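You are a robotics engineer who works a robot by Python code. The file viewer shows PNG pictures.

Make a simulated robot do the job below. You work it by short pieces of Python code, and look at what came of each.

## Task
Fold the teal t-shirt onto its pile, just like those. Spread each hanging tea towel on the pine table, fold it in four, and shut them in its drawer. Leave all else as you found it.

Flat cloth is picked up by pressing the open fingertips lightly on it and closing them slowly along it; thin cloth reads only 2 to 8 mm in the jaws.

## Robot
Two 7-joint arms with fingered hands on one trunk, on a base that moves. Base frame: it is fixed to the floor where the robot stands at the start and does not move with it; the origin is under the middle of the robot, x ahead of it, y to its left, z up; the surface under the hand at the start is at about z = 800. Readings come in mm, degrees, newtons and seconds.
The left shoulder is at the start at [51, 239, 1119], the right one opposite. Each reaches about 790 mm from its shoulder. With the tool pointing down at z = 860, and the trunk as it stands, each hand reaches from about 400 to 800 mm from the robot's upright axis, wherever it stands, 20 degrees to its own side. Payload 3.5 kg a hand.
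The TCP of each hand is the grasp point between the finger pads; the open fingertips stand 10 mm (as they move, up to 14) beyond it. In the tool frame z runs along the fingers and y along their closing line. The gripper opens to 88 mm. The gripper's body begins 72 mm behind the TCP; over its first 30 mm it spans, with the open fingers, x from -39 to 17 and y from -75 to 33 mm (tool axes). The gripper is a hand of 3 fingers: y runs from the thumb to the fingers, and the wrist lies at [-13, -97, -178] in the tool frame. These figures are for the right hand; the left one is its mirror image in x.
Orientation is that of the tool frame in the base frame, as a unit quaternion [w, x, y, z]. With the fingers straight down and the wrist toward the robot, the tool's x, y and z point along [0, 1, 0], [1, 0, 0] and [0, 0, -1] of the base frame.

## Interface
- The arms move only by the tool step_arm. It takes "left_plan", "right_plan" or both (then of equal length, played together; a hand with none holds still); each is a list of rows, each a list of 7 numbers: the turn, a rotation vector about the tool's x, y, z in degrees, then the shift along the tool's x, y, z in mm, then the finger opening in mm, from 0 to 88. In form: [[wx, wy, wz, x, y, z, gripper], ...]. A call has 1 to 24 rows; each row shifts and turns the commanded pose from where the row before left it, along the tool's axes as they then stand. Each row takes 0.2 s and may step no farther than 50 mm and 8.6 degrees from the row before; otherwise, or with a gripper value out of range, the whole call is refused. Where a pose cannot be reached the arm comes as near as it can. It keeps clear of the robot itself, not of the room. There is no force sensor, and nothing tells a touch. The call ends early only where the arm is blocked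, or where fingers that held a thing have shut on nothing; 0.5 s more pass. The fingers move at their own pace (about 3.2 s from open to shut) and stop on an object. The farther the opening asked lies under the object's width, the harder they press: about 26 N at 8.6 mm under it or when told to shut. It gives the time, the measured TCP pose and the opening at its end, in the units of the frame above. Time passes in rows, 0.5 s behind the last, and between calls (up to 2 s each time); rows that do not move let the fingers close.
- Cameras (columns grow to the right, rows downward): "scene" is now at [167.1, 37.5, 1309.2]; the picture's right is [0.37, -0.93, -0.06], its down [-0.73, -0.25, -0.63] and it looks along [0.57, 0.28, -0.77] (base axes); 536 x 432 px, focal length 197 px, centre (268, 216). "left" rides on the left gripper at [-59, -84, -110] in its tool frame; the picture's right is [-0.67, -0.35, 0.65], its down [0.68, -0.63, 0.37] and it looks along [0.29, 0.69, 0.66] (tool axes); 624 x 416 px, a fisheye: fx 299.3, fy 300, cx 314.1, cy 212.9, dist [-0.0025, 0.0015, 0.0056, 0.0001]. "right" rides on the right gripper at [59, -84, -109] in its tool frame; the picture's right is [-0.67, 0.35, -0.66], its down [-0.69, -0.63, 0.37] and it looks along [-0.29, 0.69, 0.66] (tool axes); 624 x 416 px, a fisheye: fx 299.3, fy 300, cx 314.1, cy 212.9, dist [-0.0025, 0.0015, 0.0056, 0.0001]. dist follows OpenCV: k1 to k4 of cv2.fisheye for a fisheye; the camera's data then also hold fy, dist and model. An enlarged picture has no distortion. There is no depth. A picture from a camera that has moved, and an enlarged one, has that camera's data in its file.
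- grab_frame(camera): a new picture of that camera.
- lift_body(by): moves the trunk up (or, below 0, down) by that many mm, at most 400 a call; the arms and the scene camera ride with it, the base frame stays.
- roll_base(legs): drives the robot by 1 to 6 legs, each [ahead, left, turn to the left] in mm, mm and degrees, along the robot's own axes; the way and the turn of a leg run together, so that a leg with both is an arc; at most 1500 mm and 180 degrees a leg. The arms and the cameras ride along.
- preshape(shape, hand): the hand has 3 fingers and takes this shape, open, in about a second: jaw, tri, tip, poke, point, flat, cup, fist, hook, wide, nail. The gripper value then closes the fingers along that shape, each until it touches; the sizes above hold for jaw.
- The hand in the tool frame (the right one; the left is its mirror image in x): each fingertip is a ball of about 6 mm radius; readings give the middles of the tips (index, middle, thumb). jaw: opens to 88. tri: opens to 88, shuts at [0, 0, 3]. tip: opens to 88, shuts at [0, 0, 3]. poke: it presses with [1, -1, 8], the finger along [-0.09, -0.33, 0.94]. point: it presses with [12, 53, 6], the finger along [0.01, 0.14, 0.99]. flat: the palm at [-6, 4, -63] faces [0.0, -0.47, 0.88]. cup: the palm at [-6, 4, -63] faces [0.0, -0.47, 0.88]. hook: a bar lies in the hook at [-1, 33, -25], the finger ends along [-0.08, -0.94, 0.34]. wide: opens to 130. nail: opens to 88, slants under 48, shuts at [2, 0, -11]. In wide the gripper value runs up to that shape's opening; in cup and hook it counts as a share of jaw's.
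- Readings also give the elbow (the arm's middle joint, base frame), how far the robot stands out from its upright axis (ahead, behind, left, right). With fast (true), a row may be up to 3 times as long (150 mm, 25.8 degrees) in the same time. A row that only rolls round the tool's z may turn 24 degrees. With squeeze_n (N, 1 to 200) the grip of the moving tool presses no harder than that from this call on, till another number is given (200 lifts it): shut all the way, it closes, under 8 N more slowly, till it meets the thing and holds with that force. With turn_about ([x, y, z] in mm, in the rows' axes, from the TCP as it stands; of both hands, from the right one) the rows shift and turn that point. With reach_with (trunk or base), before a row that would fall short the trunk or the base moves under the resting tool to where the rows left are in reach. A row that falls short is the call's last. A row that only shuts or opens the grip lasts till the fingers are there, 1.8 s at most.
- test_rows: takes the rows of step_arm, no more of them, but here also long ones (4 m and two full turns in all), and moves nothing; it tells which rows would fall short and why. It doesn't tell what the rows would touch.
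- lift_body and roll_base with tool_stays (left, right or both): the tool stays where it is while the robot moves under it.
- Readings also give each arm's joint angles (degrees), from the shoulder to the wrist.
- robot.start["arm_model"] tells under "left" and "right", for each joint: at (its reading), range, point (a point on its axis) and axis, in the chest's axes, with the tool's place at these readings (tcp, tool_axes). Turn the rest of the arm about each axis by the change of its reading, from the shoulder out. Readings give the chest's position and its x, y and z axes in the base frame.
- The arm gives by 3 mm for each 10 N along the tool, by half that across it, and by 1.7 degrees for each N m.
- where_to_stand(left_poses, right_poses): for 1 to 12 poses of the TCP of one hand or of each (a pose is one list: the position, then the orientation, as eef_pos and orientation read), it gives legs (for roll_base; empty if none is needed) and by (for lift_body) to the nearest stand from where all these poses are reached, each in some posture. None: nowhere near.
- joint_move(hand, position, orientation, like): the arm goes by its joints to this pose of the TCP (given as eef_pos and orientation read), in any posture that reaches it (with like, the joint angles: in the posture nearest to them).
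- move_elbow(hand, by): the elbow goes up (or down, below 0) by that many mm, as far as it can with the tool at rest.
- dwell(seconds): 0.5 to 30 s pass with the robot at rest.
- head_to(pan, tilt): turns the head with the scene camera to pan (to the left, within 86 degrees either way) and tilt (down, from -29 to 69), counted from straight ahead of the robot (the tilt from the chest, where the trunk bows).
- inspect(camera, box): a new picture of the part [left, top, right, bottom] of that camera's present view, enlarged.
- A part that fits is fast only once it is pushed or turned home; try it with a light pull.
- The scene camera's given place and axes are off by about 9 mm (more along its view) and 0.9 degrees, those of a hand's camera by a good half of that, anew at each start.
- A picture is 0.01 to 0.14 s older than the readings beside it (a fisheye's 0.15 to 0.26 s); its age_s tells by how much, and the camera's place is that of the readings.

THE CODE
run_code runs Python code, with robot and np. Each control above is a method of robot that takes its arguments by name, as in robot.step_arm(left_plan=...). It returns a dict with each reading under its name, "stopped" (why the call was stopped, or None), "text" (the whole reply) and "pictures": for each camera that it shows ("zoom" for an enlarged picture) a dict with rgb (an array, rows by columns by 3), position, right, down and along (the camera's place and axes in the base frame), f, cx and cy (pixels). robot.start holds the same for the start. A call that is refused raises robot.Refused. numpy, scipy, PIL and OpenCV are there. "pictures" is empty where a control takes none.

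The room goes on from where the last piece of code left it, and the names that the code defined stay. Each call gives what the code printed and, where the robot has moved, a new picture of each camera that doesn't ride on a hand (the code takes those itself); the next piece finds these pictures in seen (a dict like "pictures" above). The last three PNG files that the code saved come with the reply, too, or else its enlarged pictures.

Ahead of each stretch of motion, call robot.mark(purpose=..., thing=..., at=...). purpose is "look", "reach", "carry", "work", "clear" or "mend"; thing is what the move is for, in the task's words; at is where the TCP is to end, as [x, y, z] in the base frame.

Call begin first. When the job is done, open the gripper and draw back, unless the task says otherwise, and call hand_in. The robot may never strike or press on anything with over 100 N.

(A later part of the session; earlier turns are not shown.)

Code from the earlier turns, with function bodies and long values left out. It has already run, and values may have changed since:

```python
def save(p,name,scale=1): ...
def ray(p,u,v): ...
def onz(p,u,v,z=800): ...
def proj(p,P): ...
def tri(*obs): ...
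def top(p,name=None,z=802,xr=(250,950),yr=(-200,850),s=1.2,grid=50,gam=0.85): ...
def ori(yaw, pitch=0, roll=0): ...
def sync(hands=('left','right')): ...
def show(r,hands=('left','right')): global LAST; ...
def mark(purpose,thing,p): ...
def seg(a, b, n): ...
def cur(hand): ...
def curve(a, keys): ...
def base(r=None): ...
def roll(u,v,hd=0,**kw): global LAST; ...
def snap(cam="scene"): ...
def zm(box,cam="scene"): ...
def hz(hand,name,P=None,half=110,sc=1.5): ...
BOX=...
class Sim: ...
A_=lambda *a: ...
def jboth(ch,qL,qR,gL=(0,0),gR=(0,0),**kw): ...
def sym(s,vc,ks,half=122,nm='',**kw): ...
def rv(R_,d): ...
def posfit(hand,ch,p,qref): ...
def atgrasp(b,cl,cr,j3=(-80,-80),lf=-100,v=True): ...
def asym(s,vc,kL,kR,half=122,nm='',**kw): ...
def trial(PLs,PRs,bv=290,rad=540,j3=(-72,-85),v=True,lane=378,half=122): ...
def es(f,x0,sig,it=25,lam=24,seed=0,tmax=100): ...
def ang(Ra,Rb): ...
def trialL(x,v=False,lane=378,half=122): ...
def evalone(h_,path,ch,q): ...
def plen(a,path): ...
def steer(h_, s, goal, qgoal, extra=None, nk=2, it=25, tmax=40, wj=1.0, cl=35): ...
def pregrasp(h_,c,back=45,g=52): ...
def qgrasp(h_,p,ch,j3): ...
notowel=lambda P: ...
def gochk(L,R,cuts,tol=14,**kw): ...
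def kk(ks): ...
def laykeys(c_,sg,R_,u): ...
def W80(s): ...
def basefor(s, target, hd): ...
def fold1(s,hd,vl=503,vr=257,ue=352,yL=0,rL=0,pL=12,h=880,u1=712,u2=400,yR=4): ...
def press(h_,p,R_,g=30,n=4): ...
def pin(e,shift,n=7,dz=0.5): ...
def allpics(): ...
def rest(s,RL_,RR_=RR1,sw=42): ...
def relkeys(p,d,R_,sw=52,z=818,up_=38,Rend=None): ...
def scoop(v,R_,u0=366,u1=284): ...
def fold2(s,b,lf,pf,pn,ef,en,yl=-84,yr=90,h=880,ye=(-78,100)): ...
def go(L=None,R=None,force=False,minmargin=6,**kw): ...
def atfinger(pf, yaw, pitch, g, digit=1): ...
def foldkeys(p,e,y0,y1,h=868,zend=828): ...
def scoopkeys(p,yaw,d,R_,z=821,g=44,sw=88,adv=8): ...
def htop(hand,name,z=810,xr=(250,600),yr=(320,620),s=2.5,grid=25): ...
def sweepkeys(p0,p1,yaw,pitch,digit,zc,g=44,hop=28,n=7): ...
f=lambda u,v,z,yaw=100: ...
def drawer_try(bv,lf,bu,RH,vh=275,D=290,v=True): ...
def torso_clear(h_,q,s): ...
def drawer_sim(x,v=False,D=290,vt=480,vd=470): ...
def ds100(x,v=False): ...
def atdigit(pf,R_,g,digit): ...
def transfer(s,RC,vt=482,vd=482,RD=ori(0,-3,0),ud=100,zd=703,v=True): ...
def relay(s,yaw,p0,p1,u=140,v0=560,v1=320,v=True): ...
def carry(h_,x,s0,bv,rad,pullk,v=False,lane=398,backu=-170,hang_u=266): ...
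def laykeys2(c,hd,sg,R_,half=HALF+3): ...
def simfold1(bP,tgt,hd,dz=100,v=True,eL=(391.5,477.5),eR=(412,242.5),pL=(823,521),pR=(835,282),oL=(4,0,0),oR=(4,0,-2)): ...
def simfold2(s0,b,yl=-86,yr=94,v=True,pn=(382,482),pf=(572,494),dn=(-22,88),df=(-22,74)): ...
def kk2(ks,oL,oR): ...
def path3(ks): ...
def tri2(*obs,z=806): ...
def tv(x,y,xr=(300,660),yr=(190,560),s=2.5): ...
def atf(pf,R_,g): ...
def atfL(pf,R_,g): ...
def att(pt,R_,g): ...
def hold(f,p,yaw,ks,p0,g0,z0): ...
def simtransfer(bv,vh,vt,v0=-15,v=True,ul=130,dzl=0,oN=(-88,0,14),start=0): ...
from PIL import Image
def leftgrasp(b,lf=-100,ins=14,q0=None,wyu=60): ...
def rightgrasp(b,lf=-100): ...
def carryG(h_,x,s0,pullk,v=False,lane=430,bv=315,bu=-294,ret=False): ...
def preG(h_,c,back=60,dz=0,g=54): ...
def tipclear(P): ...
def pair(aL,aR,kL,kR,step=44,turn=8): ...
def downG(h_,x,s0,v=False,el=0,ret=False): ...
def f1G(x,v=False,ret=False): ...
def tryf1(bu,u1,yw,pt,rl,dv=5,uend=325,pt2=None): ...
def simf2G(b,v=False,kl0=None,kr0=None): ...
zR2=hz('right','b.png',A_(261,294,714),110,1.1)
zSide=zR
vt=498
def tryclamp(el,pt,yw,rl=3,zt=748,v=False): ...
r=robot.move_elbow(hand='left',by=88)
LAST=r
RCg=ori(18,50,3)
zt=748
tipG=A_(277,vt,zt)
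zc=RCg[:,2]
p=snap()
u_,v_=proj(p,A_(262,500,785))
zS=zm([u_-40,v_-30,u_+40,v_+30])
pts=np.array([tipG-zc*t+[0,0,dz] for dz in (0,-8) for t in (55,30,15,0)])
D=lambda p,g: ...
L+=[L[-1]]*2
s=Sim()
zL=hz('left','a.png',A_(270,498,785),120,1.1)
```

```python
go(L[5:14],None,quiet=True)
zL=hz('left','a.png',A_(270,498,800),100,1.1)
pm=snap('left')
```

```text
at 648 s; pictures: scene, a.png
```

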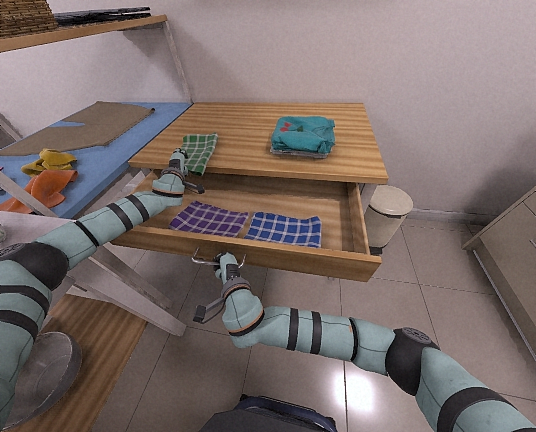

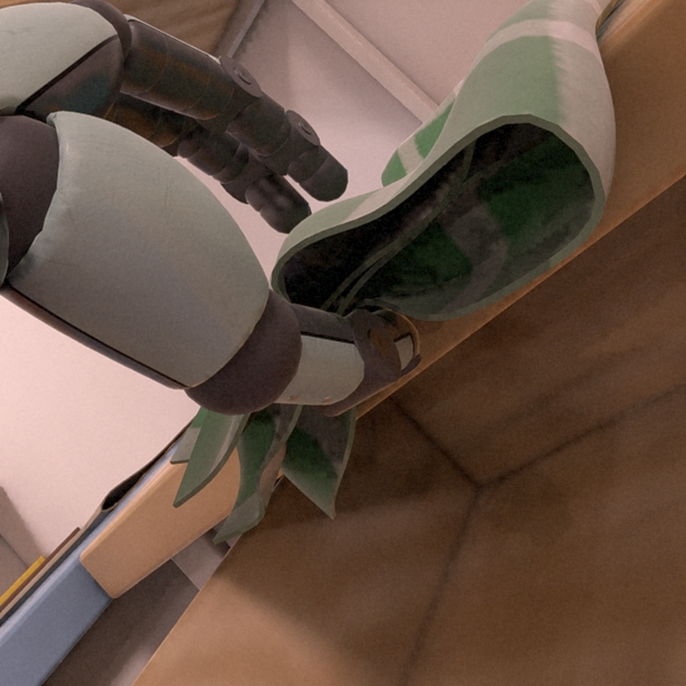

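```python
go(L[14:],None);print(LAST['left_fingertips'])
zL=hz('left','a.png',A_(280,498,805),100,1.1)
p=snap();u_,v_=proj(p,A_(300,500,800));zS=zm([u_-40,v_-40,u_+40,v_+25]);save(zS,'b.png',1.6)
```

```text
t 651.8 stopped None | base [-509.   61.] 0.2 chest [-430.   65. 1002.] tilt 19.8
  left [280.4 499.2 808.9] ypr [17.6 50.   3.3] open 7.2 elbow [-185.  518.  910.] q [64, 64, -50, 74, -8, -50, 113] ('err', array([-0.5, -0.2,  0.7]))
  right [-23.8 299.4 705.7] ypr [ 2.5 25.8 42.1] open 0.0 elbow [-173. -124.  777.] q [65, 6, -73, 90, -7, -69, 132] ('err', array([ 0.4, -0.2, -0.6]))
  >> ["left joints allow a turn about the tool's z of: [130.0, -110.0]"]
[[-4.9, 9.8, 2.6], [9.4, 9.1, 2.7], [-0.3, -5.2, 0.8]]
at 652 s; pictures: scene, a.png, b.png
```

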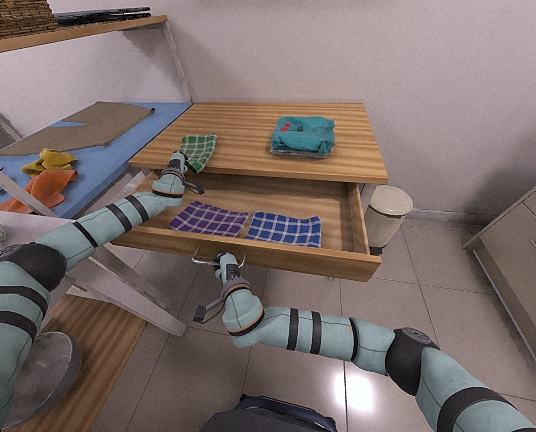

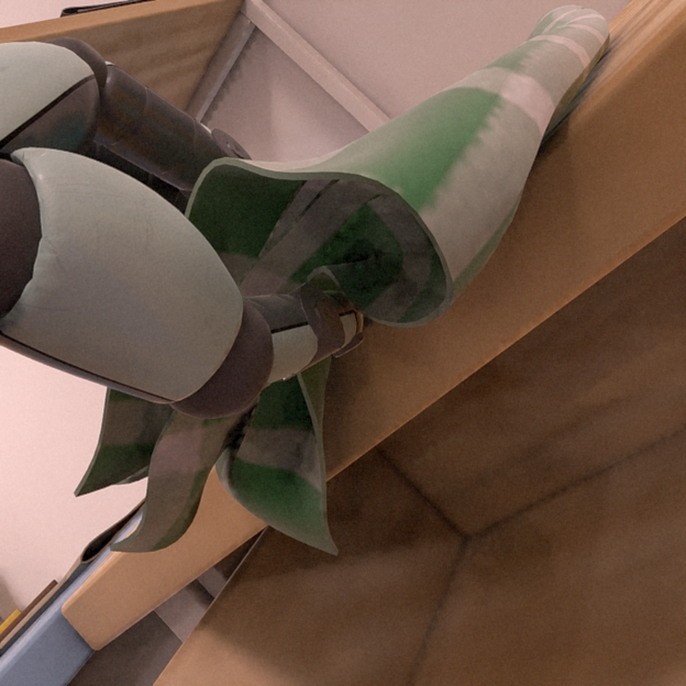

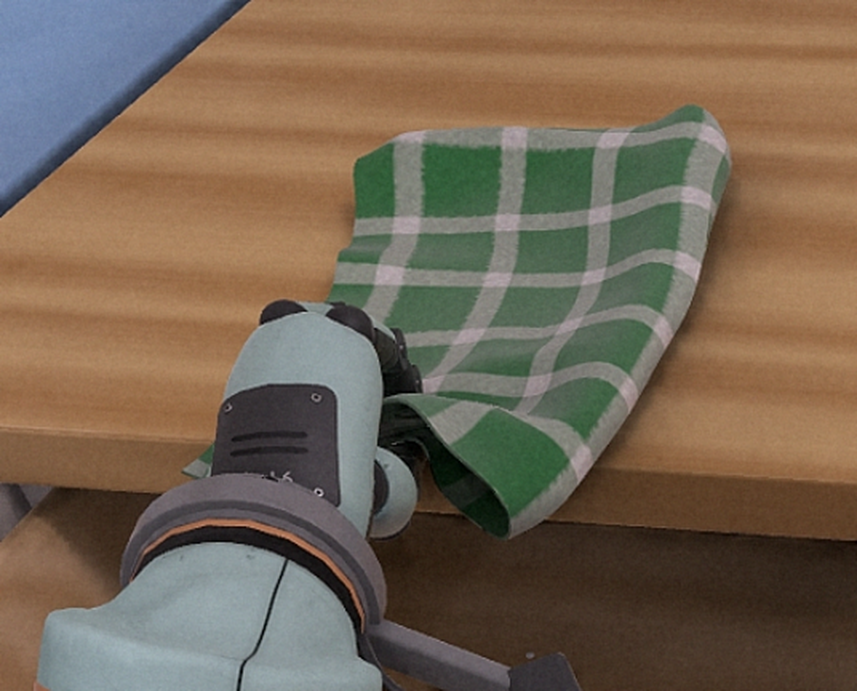

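```python
kc=[(A_(270,495,865),ori(14,40,2),0),(A_(200,460,1000),ori(-12,4,0),0),(A_(150,260,988),ori(-62,-12,0),0),(A_(133,55,955),ori(-86,-10,0),0)]
s=Sim();L,_=s.keys(kc,None,'carry',step=32,turn=6.5);Q=np.array(s.e['Q']['left']);print(W80(s),np.abs(Q[:,5]).min().round(),len(L))
mark('carry','green tea towel',kc[-1][0])
n=[i for i,e in enumerate(L) if e[0][2]>995][0]+1
go(L=L[:n]);Lrest=L[n:]
a=snap();save(zm([100,60,280,260]),'a.png',1.6);b=snap('left');save(b,'b.png',1.3)
```

```text
carry[25]: err 0.0 margin 22 dq 19 clear (45, 'white') aa 179 | l [117, 31, -67, 50, 141, -100, -9] el [-76, 295, 1077] | r [65, 6, -73, 90, -7, -69, 132] el [-171, -126, 783]
{'white': 45} 39.0 25
t 653.9 stopped None | base [-509.   61.] 0.2 chest [-430.   66. 1004.] tilt 19.7
  left [207.9 467.2 996.7] ypr [-8.6  9.1  1.5] open 4.1 elbow [-192.  529. 1079.] q [105, 81, -65, 69, 111, -71, 25] ('err', array([-0.4, -0.2,  1.3]))
  right [-23.8 299.5 705.6] ypr [ 2.4 25.7 42.1] open 0.0 elbow [-174. -123.  778.] q [64, 5, -73, 90, -7, -69, 133] ('err', array([ 0.4, -0.1, -0.7]))
  >> ["left joints allow a turn about the tool's z of: [40.0, -110.0]"]
at 654 s; pictures: scene, a.png, b.png
```

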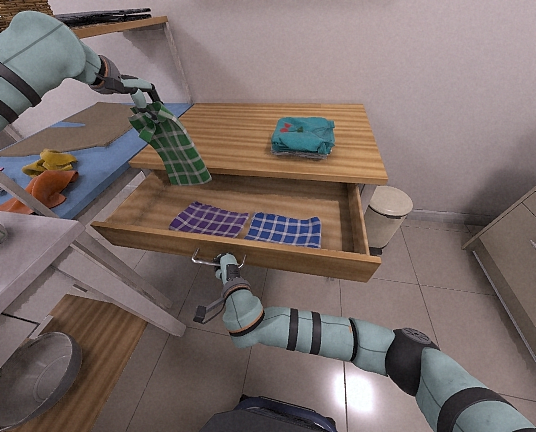

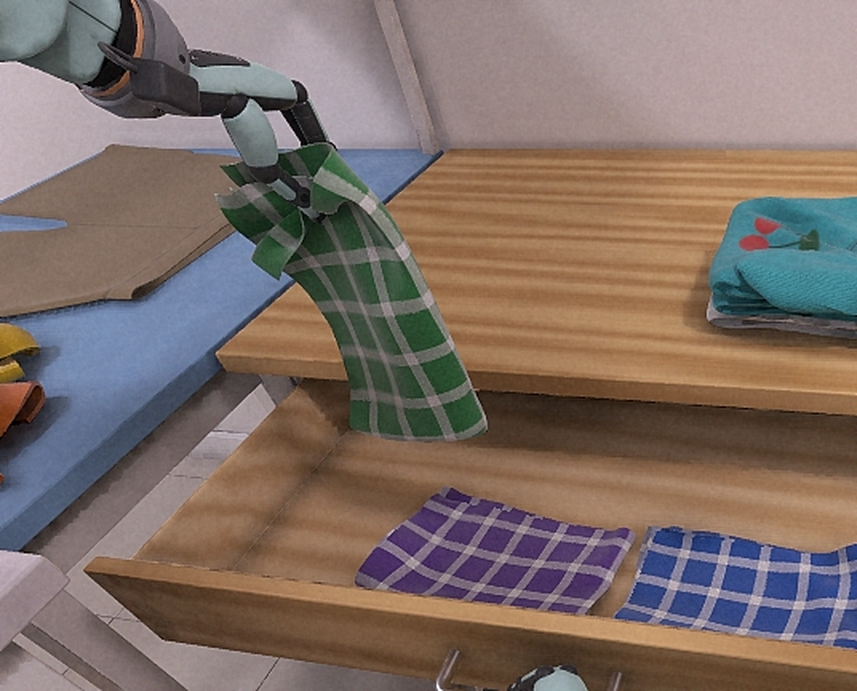

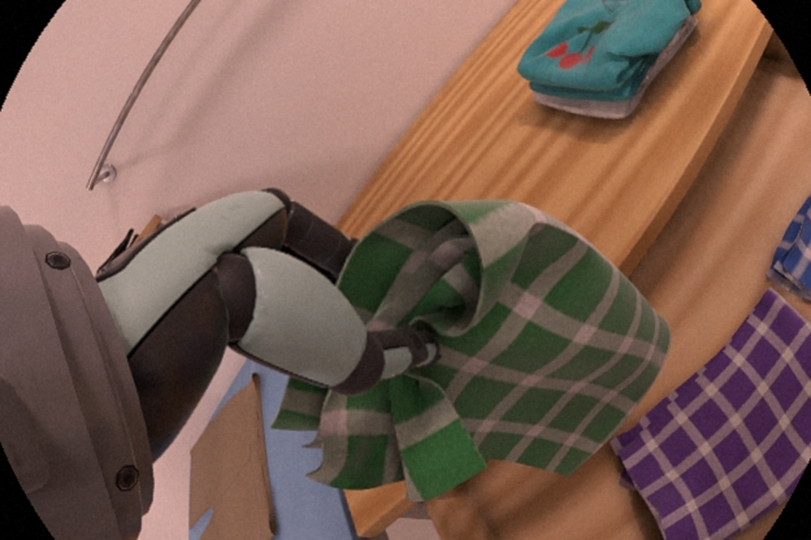

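```python
go(L=Lrest)
b=snap('left');save(b,'b.png',1.3);z=zm([220,110,380,270]);save(z,'c.png',1.6)
```

```text
t 660.9 stopped None | base [-509.   61.] 0.1 chest [-430.   64. 1003.] tilt 19.7
  left [132.5  54.7 954.4] ypr [-85.8 -10.1   0.1] open 2.9 elbow [ -76.  299. 1072.] q [117, 32, -63, 52, 139, -102, -6] ('err', array([-0.5, -0.3, -0.6]))
  right [-23.8 299.5 705.6] ypr [ 2.5 25.7 42.2] open 0.0 elbow [-174. -122.  778.] q [64, 5, -73, 90, -7, -69, 133] ('err', array([ 0.4, -0.1, -0.7]))
  >> ["left joints allow a turn about the tool's z of: [20.0, -130.0]"]
at 661 s; pictures: scene, b.png, c.png
```

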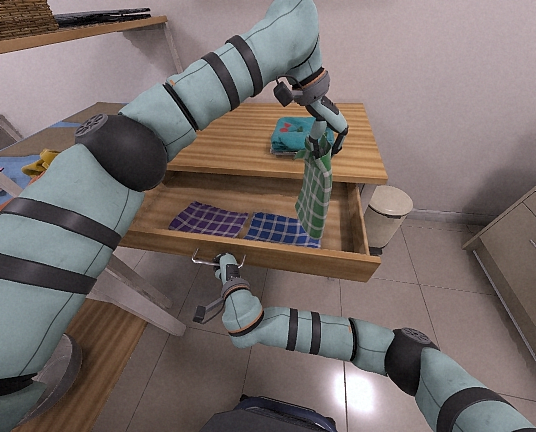

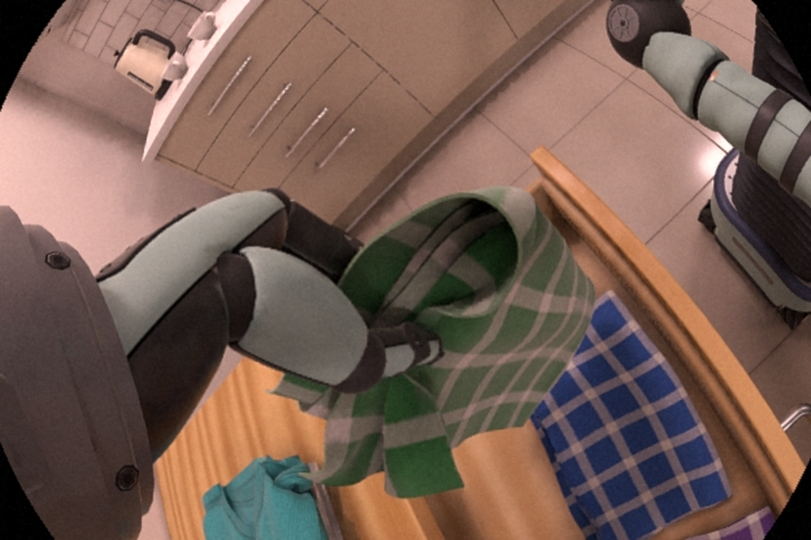

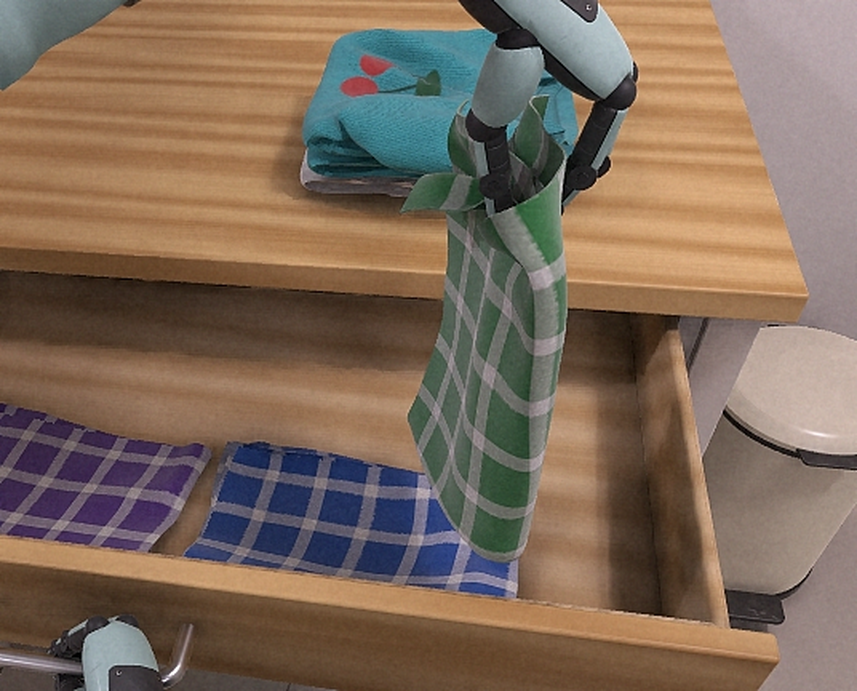

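```python
print('near',tri((z,512/1.6,560/1.6),(b,594/1.3,298/1.3)),'far',tri((z,407/1.6,417/1.6),(b,527/1.3,425/1.3)))
for zz in (745,755,765): print(zz,[onz(z,x/1.6,y/1.6,zz).round() for x,y in [(520,555),(445,515),(407,417)]])
```

```text
near (array([ 70.1,  30.3, 749.8]), [1.4, 1.4]) far (array([170.2,  95.5, 768.1]), [8.5, 8.5])
745 [array([ 79.,  24., 745.]), array([104.,  72., 745.]), array([189., 105., 745.])]
755 [array([ 71.,  25., 755.]), array([ 96.,  72., 755.]), array([179., 104., 755.])]
765 [array([ 64.,  26., 765.]), array([ 88.,  72., 765.]), array([170., 104., 765.])]
at 661 s; pictures: none, as the robot has not moved
```

```python
ks=[(A_(131,-12,935),ori(-93,-8,0),0),(A_(131,-40,902),ori(-96,-7,0),0),(A_(131,-2,868),ori(-96,-7,0),0),(A_(133,62,820),ori(-94,-8,0),0),(A_(135,125,772),ori(-91,-8,0),0),(A_(136,176,746),ori(-88,-8,0),0)]
s=Sim();L,_=s.keys(ks,None,'lay',step=22);print(W80(s),len(L))
mark('carry','green tea towel',ks[-1][0])
go(L=L)
b=snap('left');save(b,'b.png',1.4);z=zm([200,130,380,280]);save(z,'c.png',1.6)
top(z,'a.png',z=692,xr=(20,330),yr=(-100,380),s=2.2)
```

```text
lay[20]: err 0.2 margin 19 dq 8 clear (84, 'front') aa 119 | l [88, 44, -62, 65, 126, -83, -30] el [-96, 402, 951] | r [64, 5, -73, 90, -7, -69, 133] el [-172, -126, 782]
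{} 20
t 666.0 stopped None | base [-509.   61.] 0.2 chest [-430.   65. 1003.] tilt 19.7
  left [135.4 176.3 745.6] ypr [-88.4  -7.8  -0.2] open 2.9 elbow [-97. 410. 952.] q [89, 45, -63, 68, 126, -83, -29] ('err', array([-0.6,  0.3, -0.4]))
  right [-23.8 299.5 705.6] ypr [ 2.5 25.7 42.2] open 0.0 elbow [-174. -122.  778.] q [64, 5, -73, 90, -7, -69, 133] ('err', array([ 0.4, -0.1, -0.7]))
  >> ["left joints allow a turn about the tool's z of: [40.0, -150.0]"]
at 666 s; pictures: scene, b.png, c.png, a.png
```

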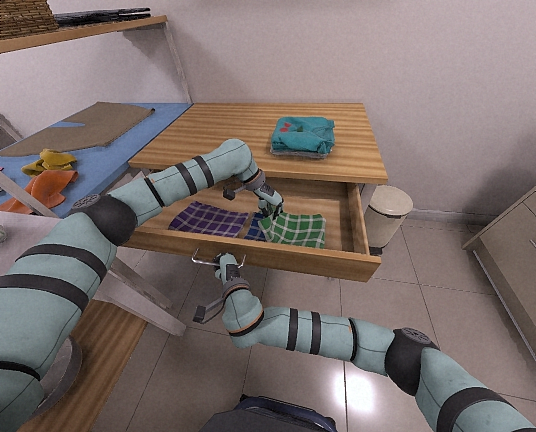

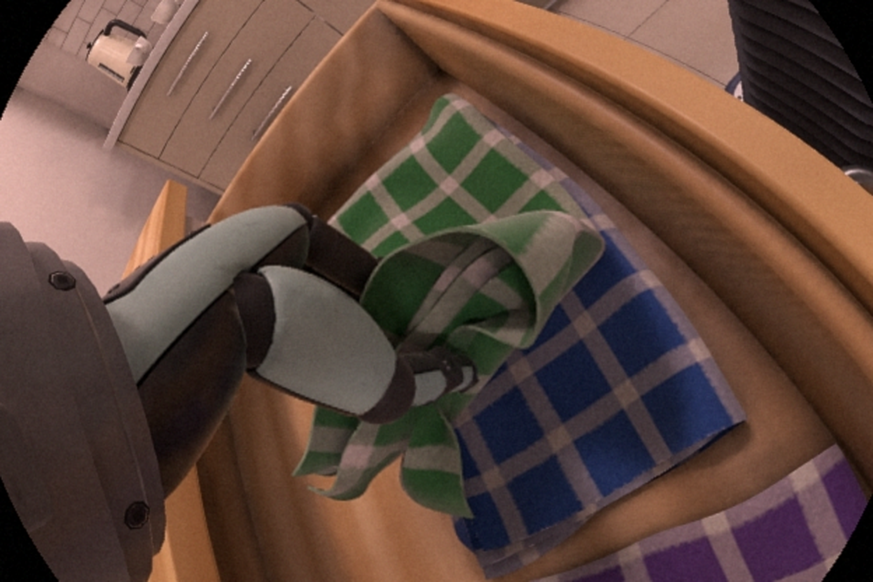

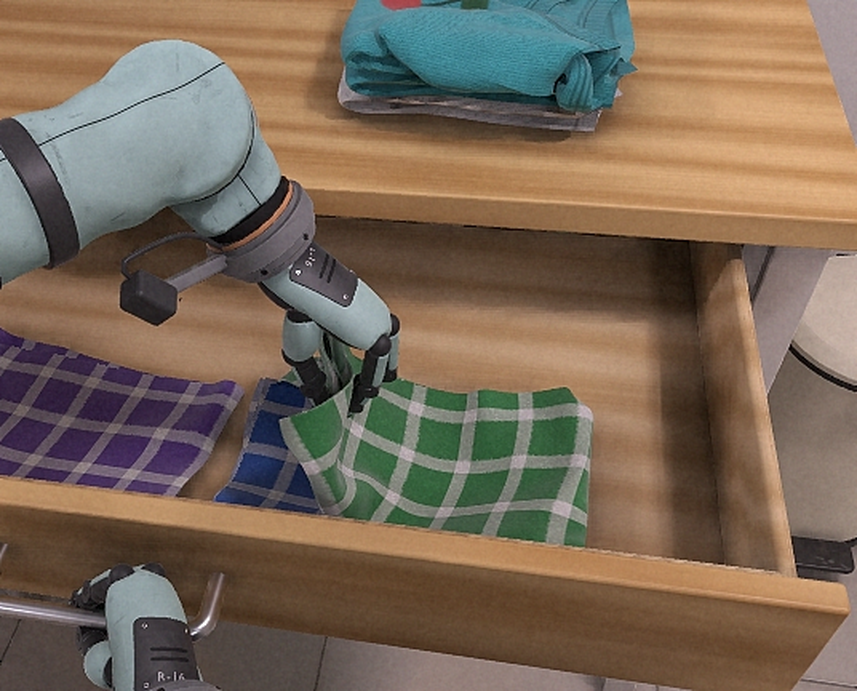

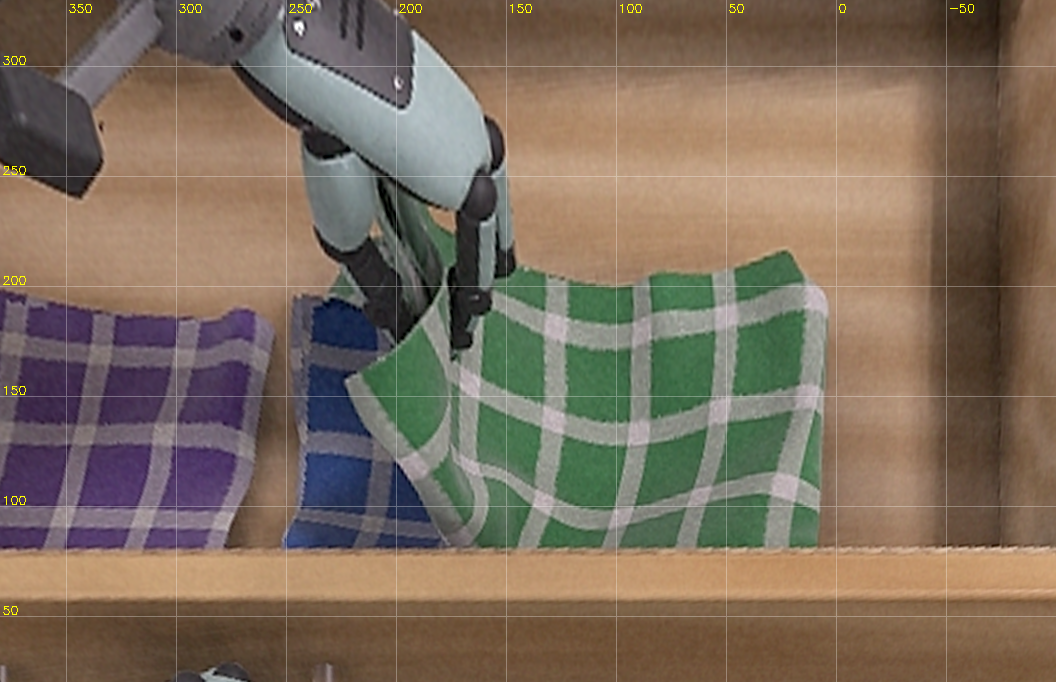

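```python
Rc2=ori(-87,-6,0)
L=curve(cur('left'),[(2,A_(137,192,735),ori(-88,-7,0),0),(2,A_(137,195,714),Rc2,0)])
L+=[(A_(137,196,714),Rc2,18)]
L+=curve(L[-1],[(7,A_(137,246,713),Rc2,28),(4,A_(133,238,782),Rc2,30)])
mark('carry','green tea towel',L[3][0])
go(L=L[:4],quiet=True)
mark('clear','green tea towel',L[-1][0])
go(L=L[4:])
b=snap('left');save(b,'b.png',1.4);z=zm([200,130,380,280]);save(z,'c.png',1.6)
top(z,'a.png',z=695,xr=(20,330),yr=(-100,380),s=2.2)
```

```text
t 670.9 stopped None | base [-509.   61.] 0.2 chest [-430.   65. 1003.] tilt 19.7
  left [132.5 237.9 782.5] ypr [-87.1  -6.2   0.1] open 30.0 elbow [-116.  454.  969.] q [88, 55, -59, 72, 133, -87, -30] ('err', array([-0.5, -0.1,  0.5]))
  right [-23.8 299.6 705.5] ypr [ 2.5 25.7 42.2] open 0.0 elbow [-174. -123.  778.] q [64, 5, -73, 90, -7, -69, 133] ('err', array([ 0.4, -0. , -0.8]))
  >> ["left joints allow a turn about the tool's z of: [50.0, -180.0]"]
at 671 s; pictures: scene, b.png, c.png, a.png
```

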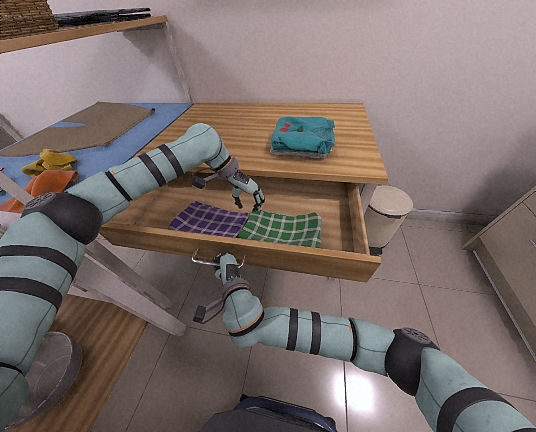

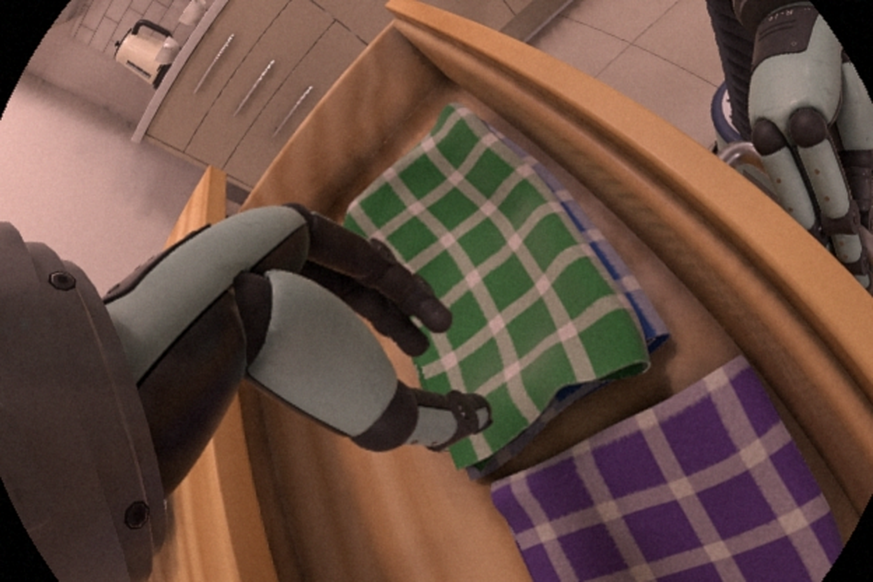

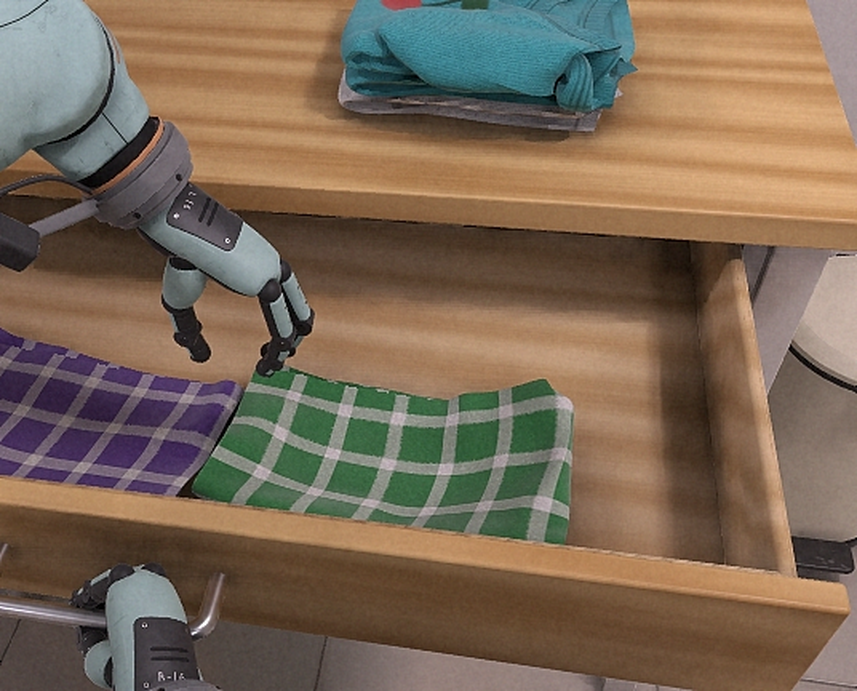

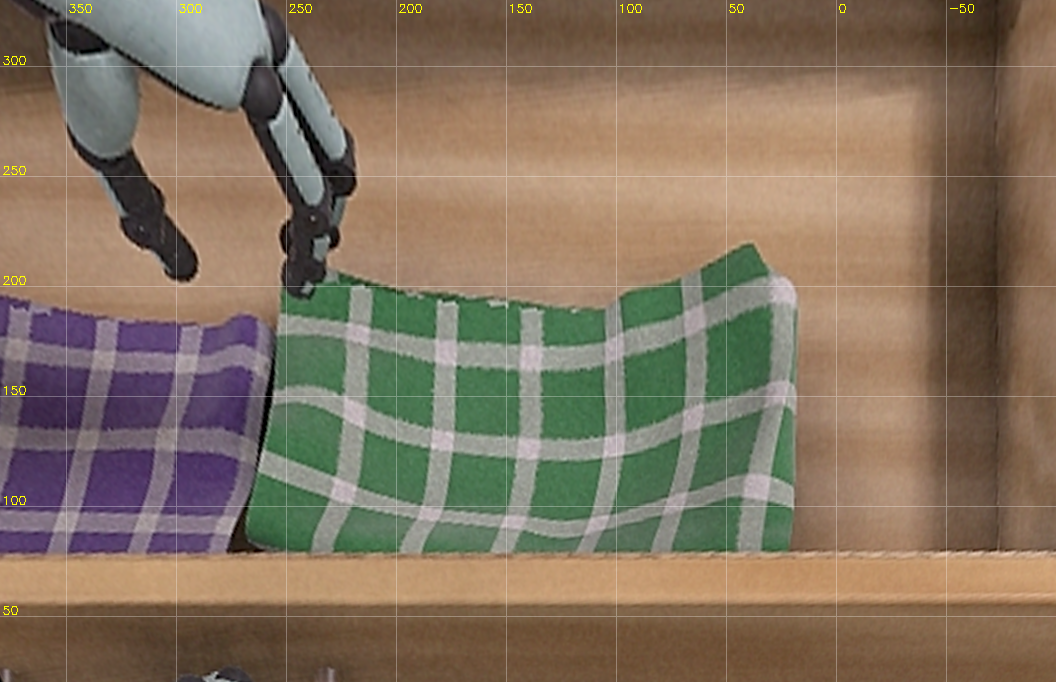

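```python
zl=hz('left','a.png',P=A_(125,245,700),half=75,sc=1.4)
kw=dict(z=695,xr=(30,240),yr=(0,290),s=2.2,grid=25,gam=.75)
Image.fromarray(np.vstack([top(z,None,**kw),top(b,None,**kw)])).save('b.png')
```

```text
at 671 s; pictures: a.png, b.png
```

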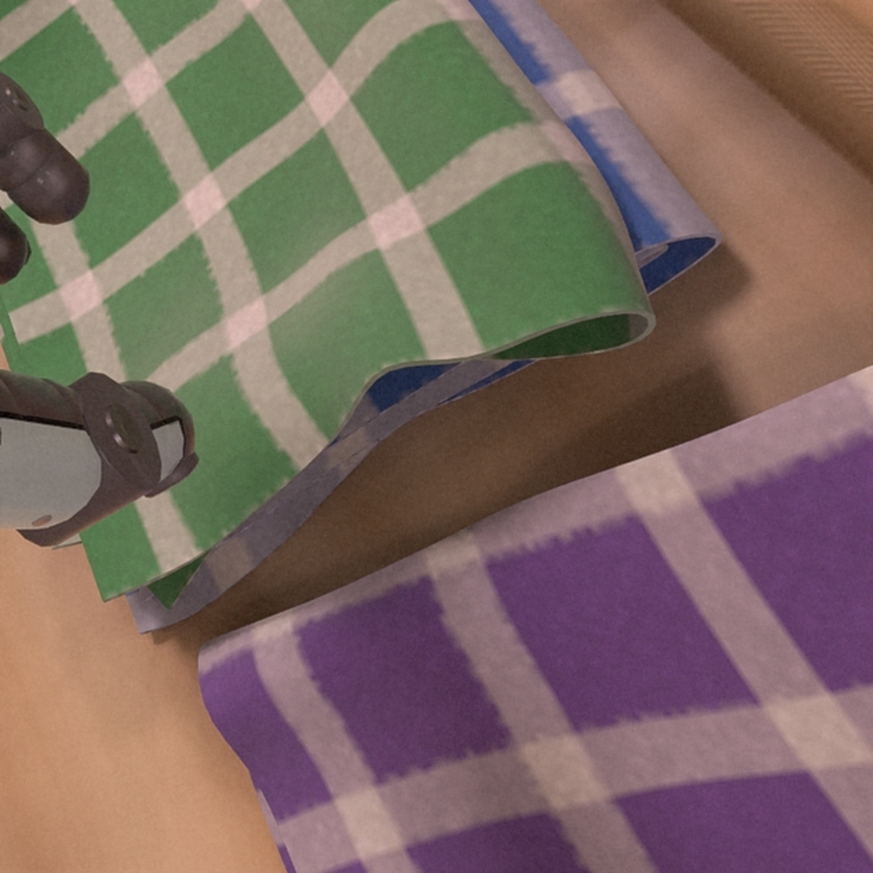

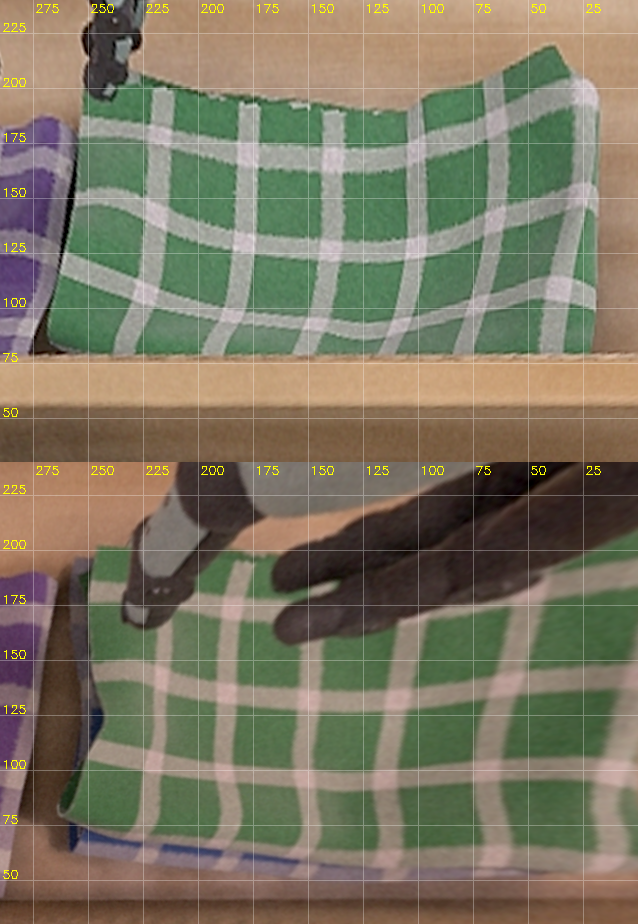

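```python
s=Sim();L,_=s.keys([(A_(120,275,850),ori(-62,0,0),36),(A_(100,380,945),ori(-22,20,0),50)],None,'out');print(W80(s))
bs=base();fr=BOX.pop('front');s.body((bs[0]+291,bs[1],bs[2]),nm='push',n=12);BOX['front']=fr
mark('clear','green tea towel',L[-1][0]);go(L,None);BOX.pop('front')
zS=zm([150,170,380,280]);save(zS,'c.png',1.7)
```

```text
out[10]: err 0.0 margin 32 dq 8 clear (91, 'flour') aa 164 | l [79, 102, -53, 111, 98, -39, 29] el [-293, 578, 1076] | r [64, 5, -73, 90, -7, -69, 133] el [-171, -126, 782]
{}
push: err 0.0 margin 28 dq 0 clear (46, 'palm', 'table') aa 999 | l [79, 102, -53, 111, 98, -39, 29] el [-2, 578, 1076] | r [65, 5, -73, 88, -8, -67, 133] el [119, -122, 783]
t 673.4 stopped None | base [-509.   61.] 0.2 chest [-430.   66. 1002.] tilt 19.8
  left [ 99.8 380.  945.1] ypr [-21.8  19.9  -0.2] open 48.7 elbow [-296.  582. 1075.] q [81, 103, -53, 113, 98, -40, 31] ('err', array([-0.2,  0. ,  0.1]))
  right [-23.8 299.6 705.5] ypr [ 2.5 25.7 42.2] open 0.0 elbow [-173. -124.  777.] q [65, 6, -73, 90, -7, -69, 132] ('err', array([ 0.4, -0. , -0.8]))
  >> ["left joints allow a turn about the tool's z of: [90.0, -90.0]"]
at 673 s; pictures: scene, c.png
```

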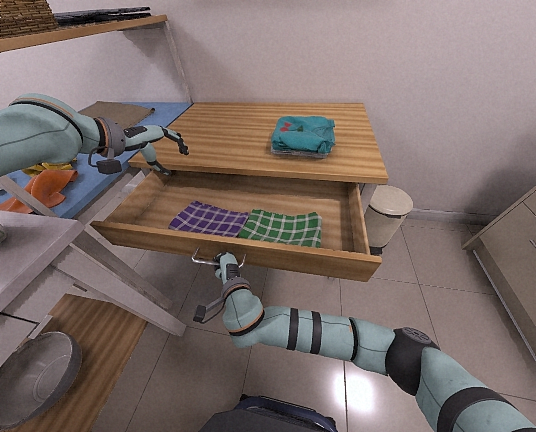

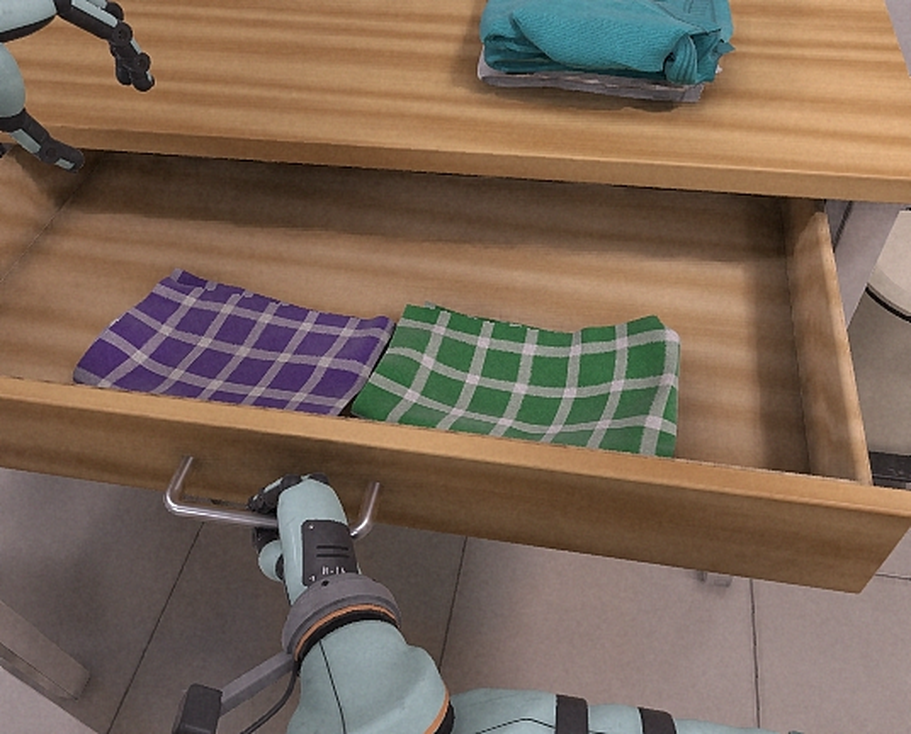

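```python
mark('work','drawer',[268,298,707])
bs=base();roll(bs[0]+293,bs[1],bs[2]);print(LAST['right_fingertips'])
zR=hz('right','a.png',A_(300,330,750),130,1.2)
p=snap();u_,v_=proj(p,A_(290,300,750));zS=zm([u_-130,v_-50,u_+170,v_+50]);save(zS,'b.png',2)
```

```text
t 684.2 stopped None | base [-211.   63.] -0.1 chest [-139.   65. 1002.] tilt 19.6
  left [391.5 379.1 946. ] ypr [-22.   20.   -0.1] open 48.7 elbow [  -1.  580. 1074.] q [81, 103, -53, 113, 98, -41, 31] ('err', array([0., 0., 0.]))
  right [264.7 300.4 705.7] ypr [ 2.5 25.9 42.2] open 0.0 elbow [ 118. -123.  776.] q [64, 5, -73, 90, -7, -69, 133] ('err', array([0., 0., 0.]))
[[6.6, 2.4, 3.1], [-8.9, -9.4, -3.0], [1.3, -2.1, 0.3]]
at 684 s; pictures: scene, a.png, b.png
```

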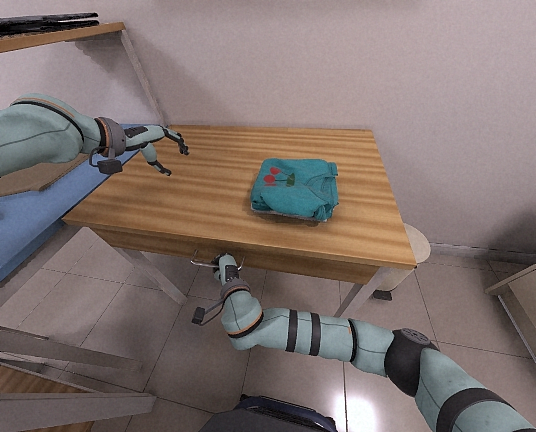

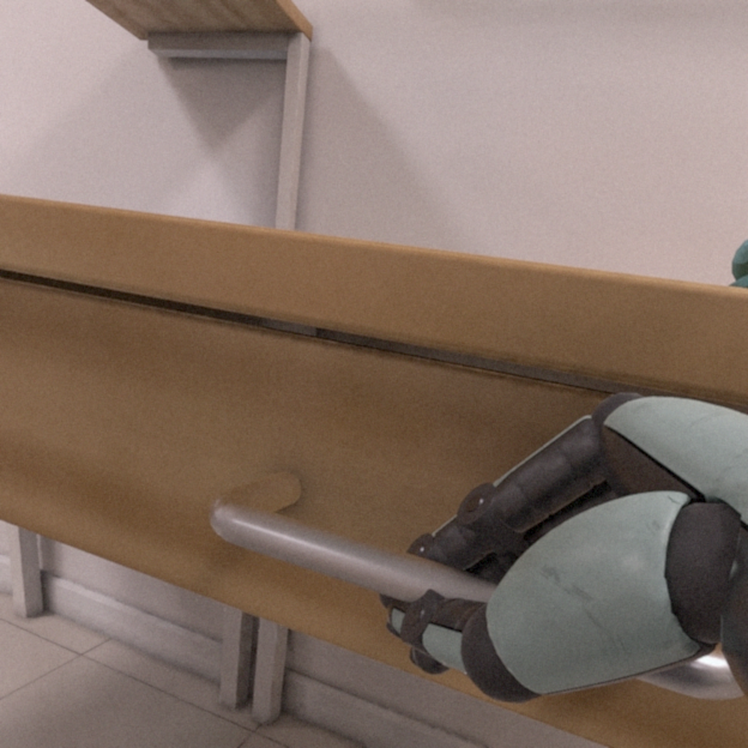

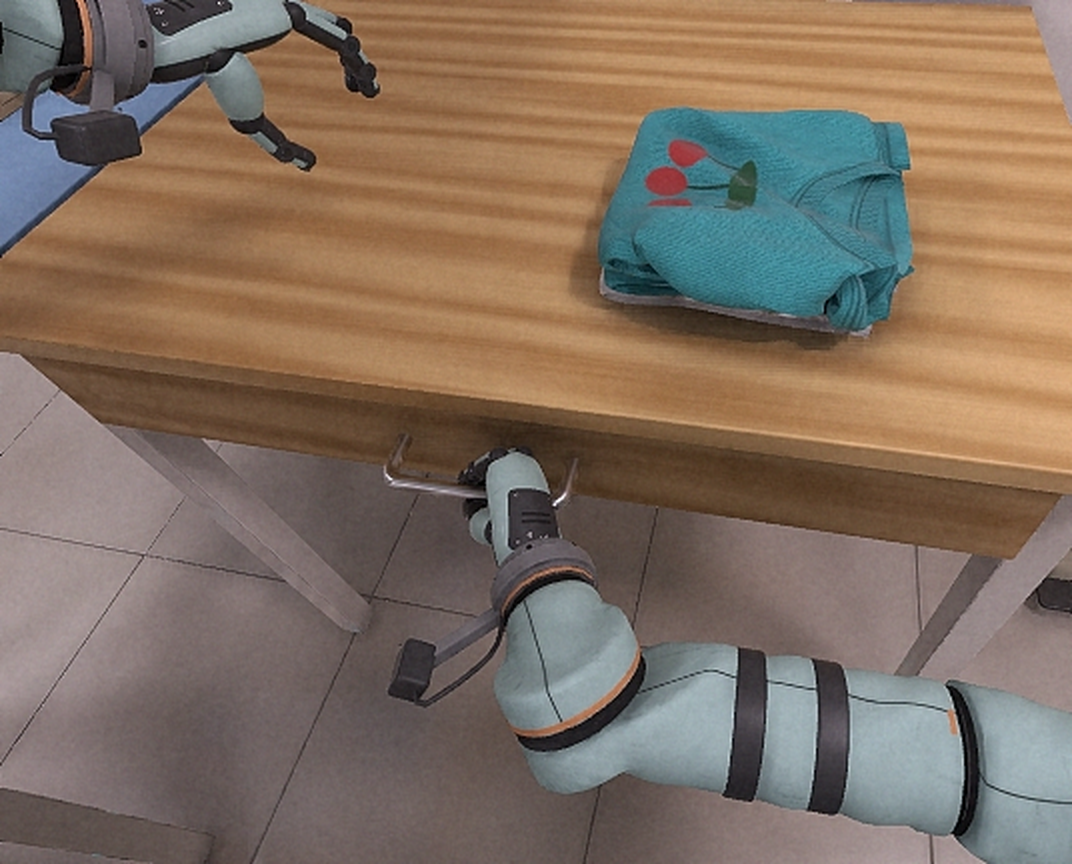

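```python
print(tri((zS,389/2,478/2),(zR,224/1.2,521/1.2)),tri((zS,405/2,439/2),(zR,285/1.2,489/1.2)))
print('shut, seen before opening:',[ (lambda o,d:(o+d*(365-o[1])/d[1]).round(1))(*ray(zR2,x/1.1,y/1.1)) for x,y in ((211,223),(271,187))])
print('now:',[ (lambda o,d:(o+d*(365-o[1])/d[1]).round(1))(*ray(zR,x/1.2,y/1.2)) for x,y in ((224,521),(285,489))])
```

```text
(array([261.3, 363.8, 714.7]), [0.1, 0.1]) (array([294.6, 364.8, 717.3]), [0.1, 0.1])
shut, seen before opening: [array([264.9, 365. , 713.6]), array([296.2, 365. , 717.4])]
now: [array([262.7, 365. , 714. ]), array([294.8, 365. , 717.3])]
at 684 s; pictures: none, as the robot has not moved
```

```python
p0,R0,_=cur('right');e=p0+[7,0,0]
Rpush=seg((p0,R0,0),(e,R0,0),2)+[(e+[-0.5,0,0],R0,16),(e+[-2,0,2],R0,30),(e+[-2,0,2],R0,30)]
s=Sim();s.arms(None,Rpush,'push')
kR=[(e+[-4,0,2]-R0[:,2]*55,R0,32),(A_(205,235,765),ori(6,27,38),40),(A_(200,150,850),ori(25,20,20),60)]
kL=[(A_(345,360,955),ori(-14,18,0),54),(A_(335,355,958),ori(-12,18,0),58),(A_(330,352,960),ori(-10,18,0),60)]
L,R=s.keys(kL,kR,'back',step=30);print(W80(s),tipclear(R[2:]),[round(torso_clear(h_,s.q[h_],s)) for h_ in s.q])
assert s.worst['clear']>15 and s.worst['margin']>8
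mark('work','drawer',e);go(None,Rpush,quiet=True)
mark('clear','drawer',kR[-1][0]);go(L,R)
p=snap();save(p,'a.png',2)
u_,v_=proj(p,A_(290,300,750));zS=zm([u_-130,v_-50,u_+170,v_+50]);save(zS,'b.png',2)
zR=hz('right','c.png',A_(275,330,735),110,1.2)
```

```text
push[5]: err 0.0 margin 27 dq 2 clear (41, 'table') aa 236 | l [81, 103, -53, 113, 98, -41, 31] el [4, 579, 1081] | r [64, 4, -74, 89, -8, -68, 133] el [123, -121, 781]
back[9]: err 0.0 margin 6 dq 15 clear (49, 'table') aa 192 | l [83, 110, -51, 132, 84, -55, 69] el [-28, 580, 1101] | r [68, 23, -53, 138, 51, -110, 108] el [161, -215, 820]
{'table': 49} {'table': 29} [216, 56]
Traceback (most recent call last):
  File "code361", line 7, in <module>
    assert s.worst['clear']>15 and s.worst['margin']>8
           ^^^^^^^^^^^^^^^^^^^^^^^^^^^^^^^^^^^^^^^^^^^
AssertionError
at 684 s; pictures: none, as the robot has not moved
```

```python
s=Sim();s.arms(None,Rpush,'push')
kR=[(e+[-4,0,2]-R0[:,2]*55,R0,32),(A_(215,245,760),ori(6,27,38),44)]
_,R=s.keys(None,kR,'back',step=25);print(W80(s),tipclear(R[2:]),[round(torso_clear(h_,s.q[h_],s)) for h_ in s.q])
bs=base();s.body((bs[0]-160,bs[1],bs[2]),nm='roll')
assert s.worst['clear']>15 and s.worst['margin']>8
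mark('work','drawer',e);go(None,Rpush,quiet=True)
mark('clear','drawer',kR[-1][0]-[160,0,0]);go(None,R)
zR=hz('right','c.png',A_(275,330,735),110,1.2)
p=snap();u_,v_=proj(p,A_(290,300,750));zS=zm([u_-130,v_-50,u_+170,v_+50]);save(zS,'b.png',2)
```

```text
push[5]: err 0.0 margin 27 dq 2 clear (41, 'table') aa 236 | l [81, 103, -53, 113, 98, -41, 31] el [4, 579, 1081] | r [64, 4, -74, 89, -8, -68, 133] el [123, -121, 781]
back[5]: err 0.0 margin 30 dq 6 clear (46, 'table') aa 189 | l [81, 103, -53, 113, 98, -41, 31] el [4, 579, 1081] | r [60, 12, -72, 114, 2, -85, 124] el [116, -167, 769]
{'table': 46} {'table': 4} [245, 50]
roll: err 0.0 margin 30 dq 0 clear (80, 'upper', 'flour') aa 999 | l [80, 103, -54, 113, 98, -38, 30] el [-160, 580, 1081] | r [60, 12, -72, 114, 2, -85, 124] el [-44, -167, 769]
t 688.4 stopped None | base [-211.   63.] -0.1 chest [-139.   64. 1002.] tilt 19.7
  left [392.2 378.3 945.2] ypr [-21.9  19.9  -0.1] open 48.7 elbow [  -1.  580. 1074.] q [81, 103, -54, 113, 98, -40, 31] ('err', array([ 0.7, -0.8, -0.8]))
  right [215.5 244.6 760. ] ypr [ 6.  26.9 37.8] open 45.6 elbow [ 114. -166.  767.] q [61, 13, -71, 115, 4, -86, 124] ('err', array([ 0.5, -0.4,  0. ]))
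  >> ["right joints allow a turn about the tool's z of: [40.0, -230.0]"]
at 688 s; pictures: scene, c.png, b.png
```

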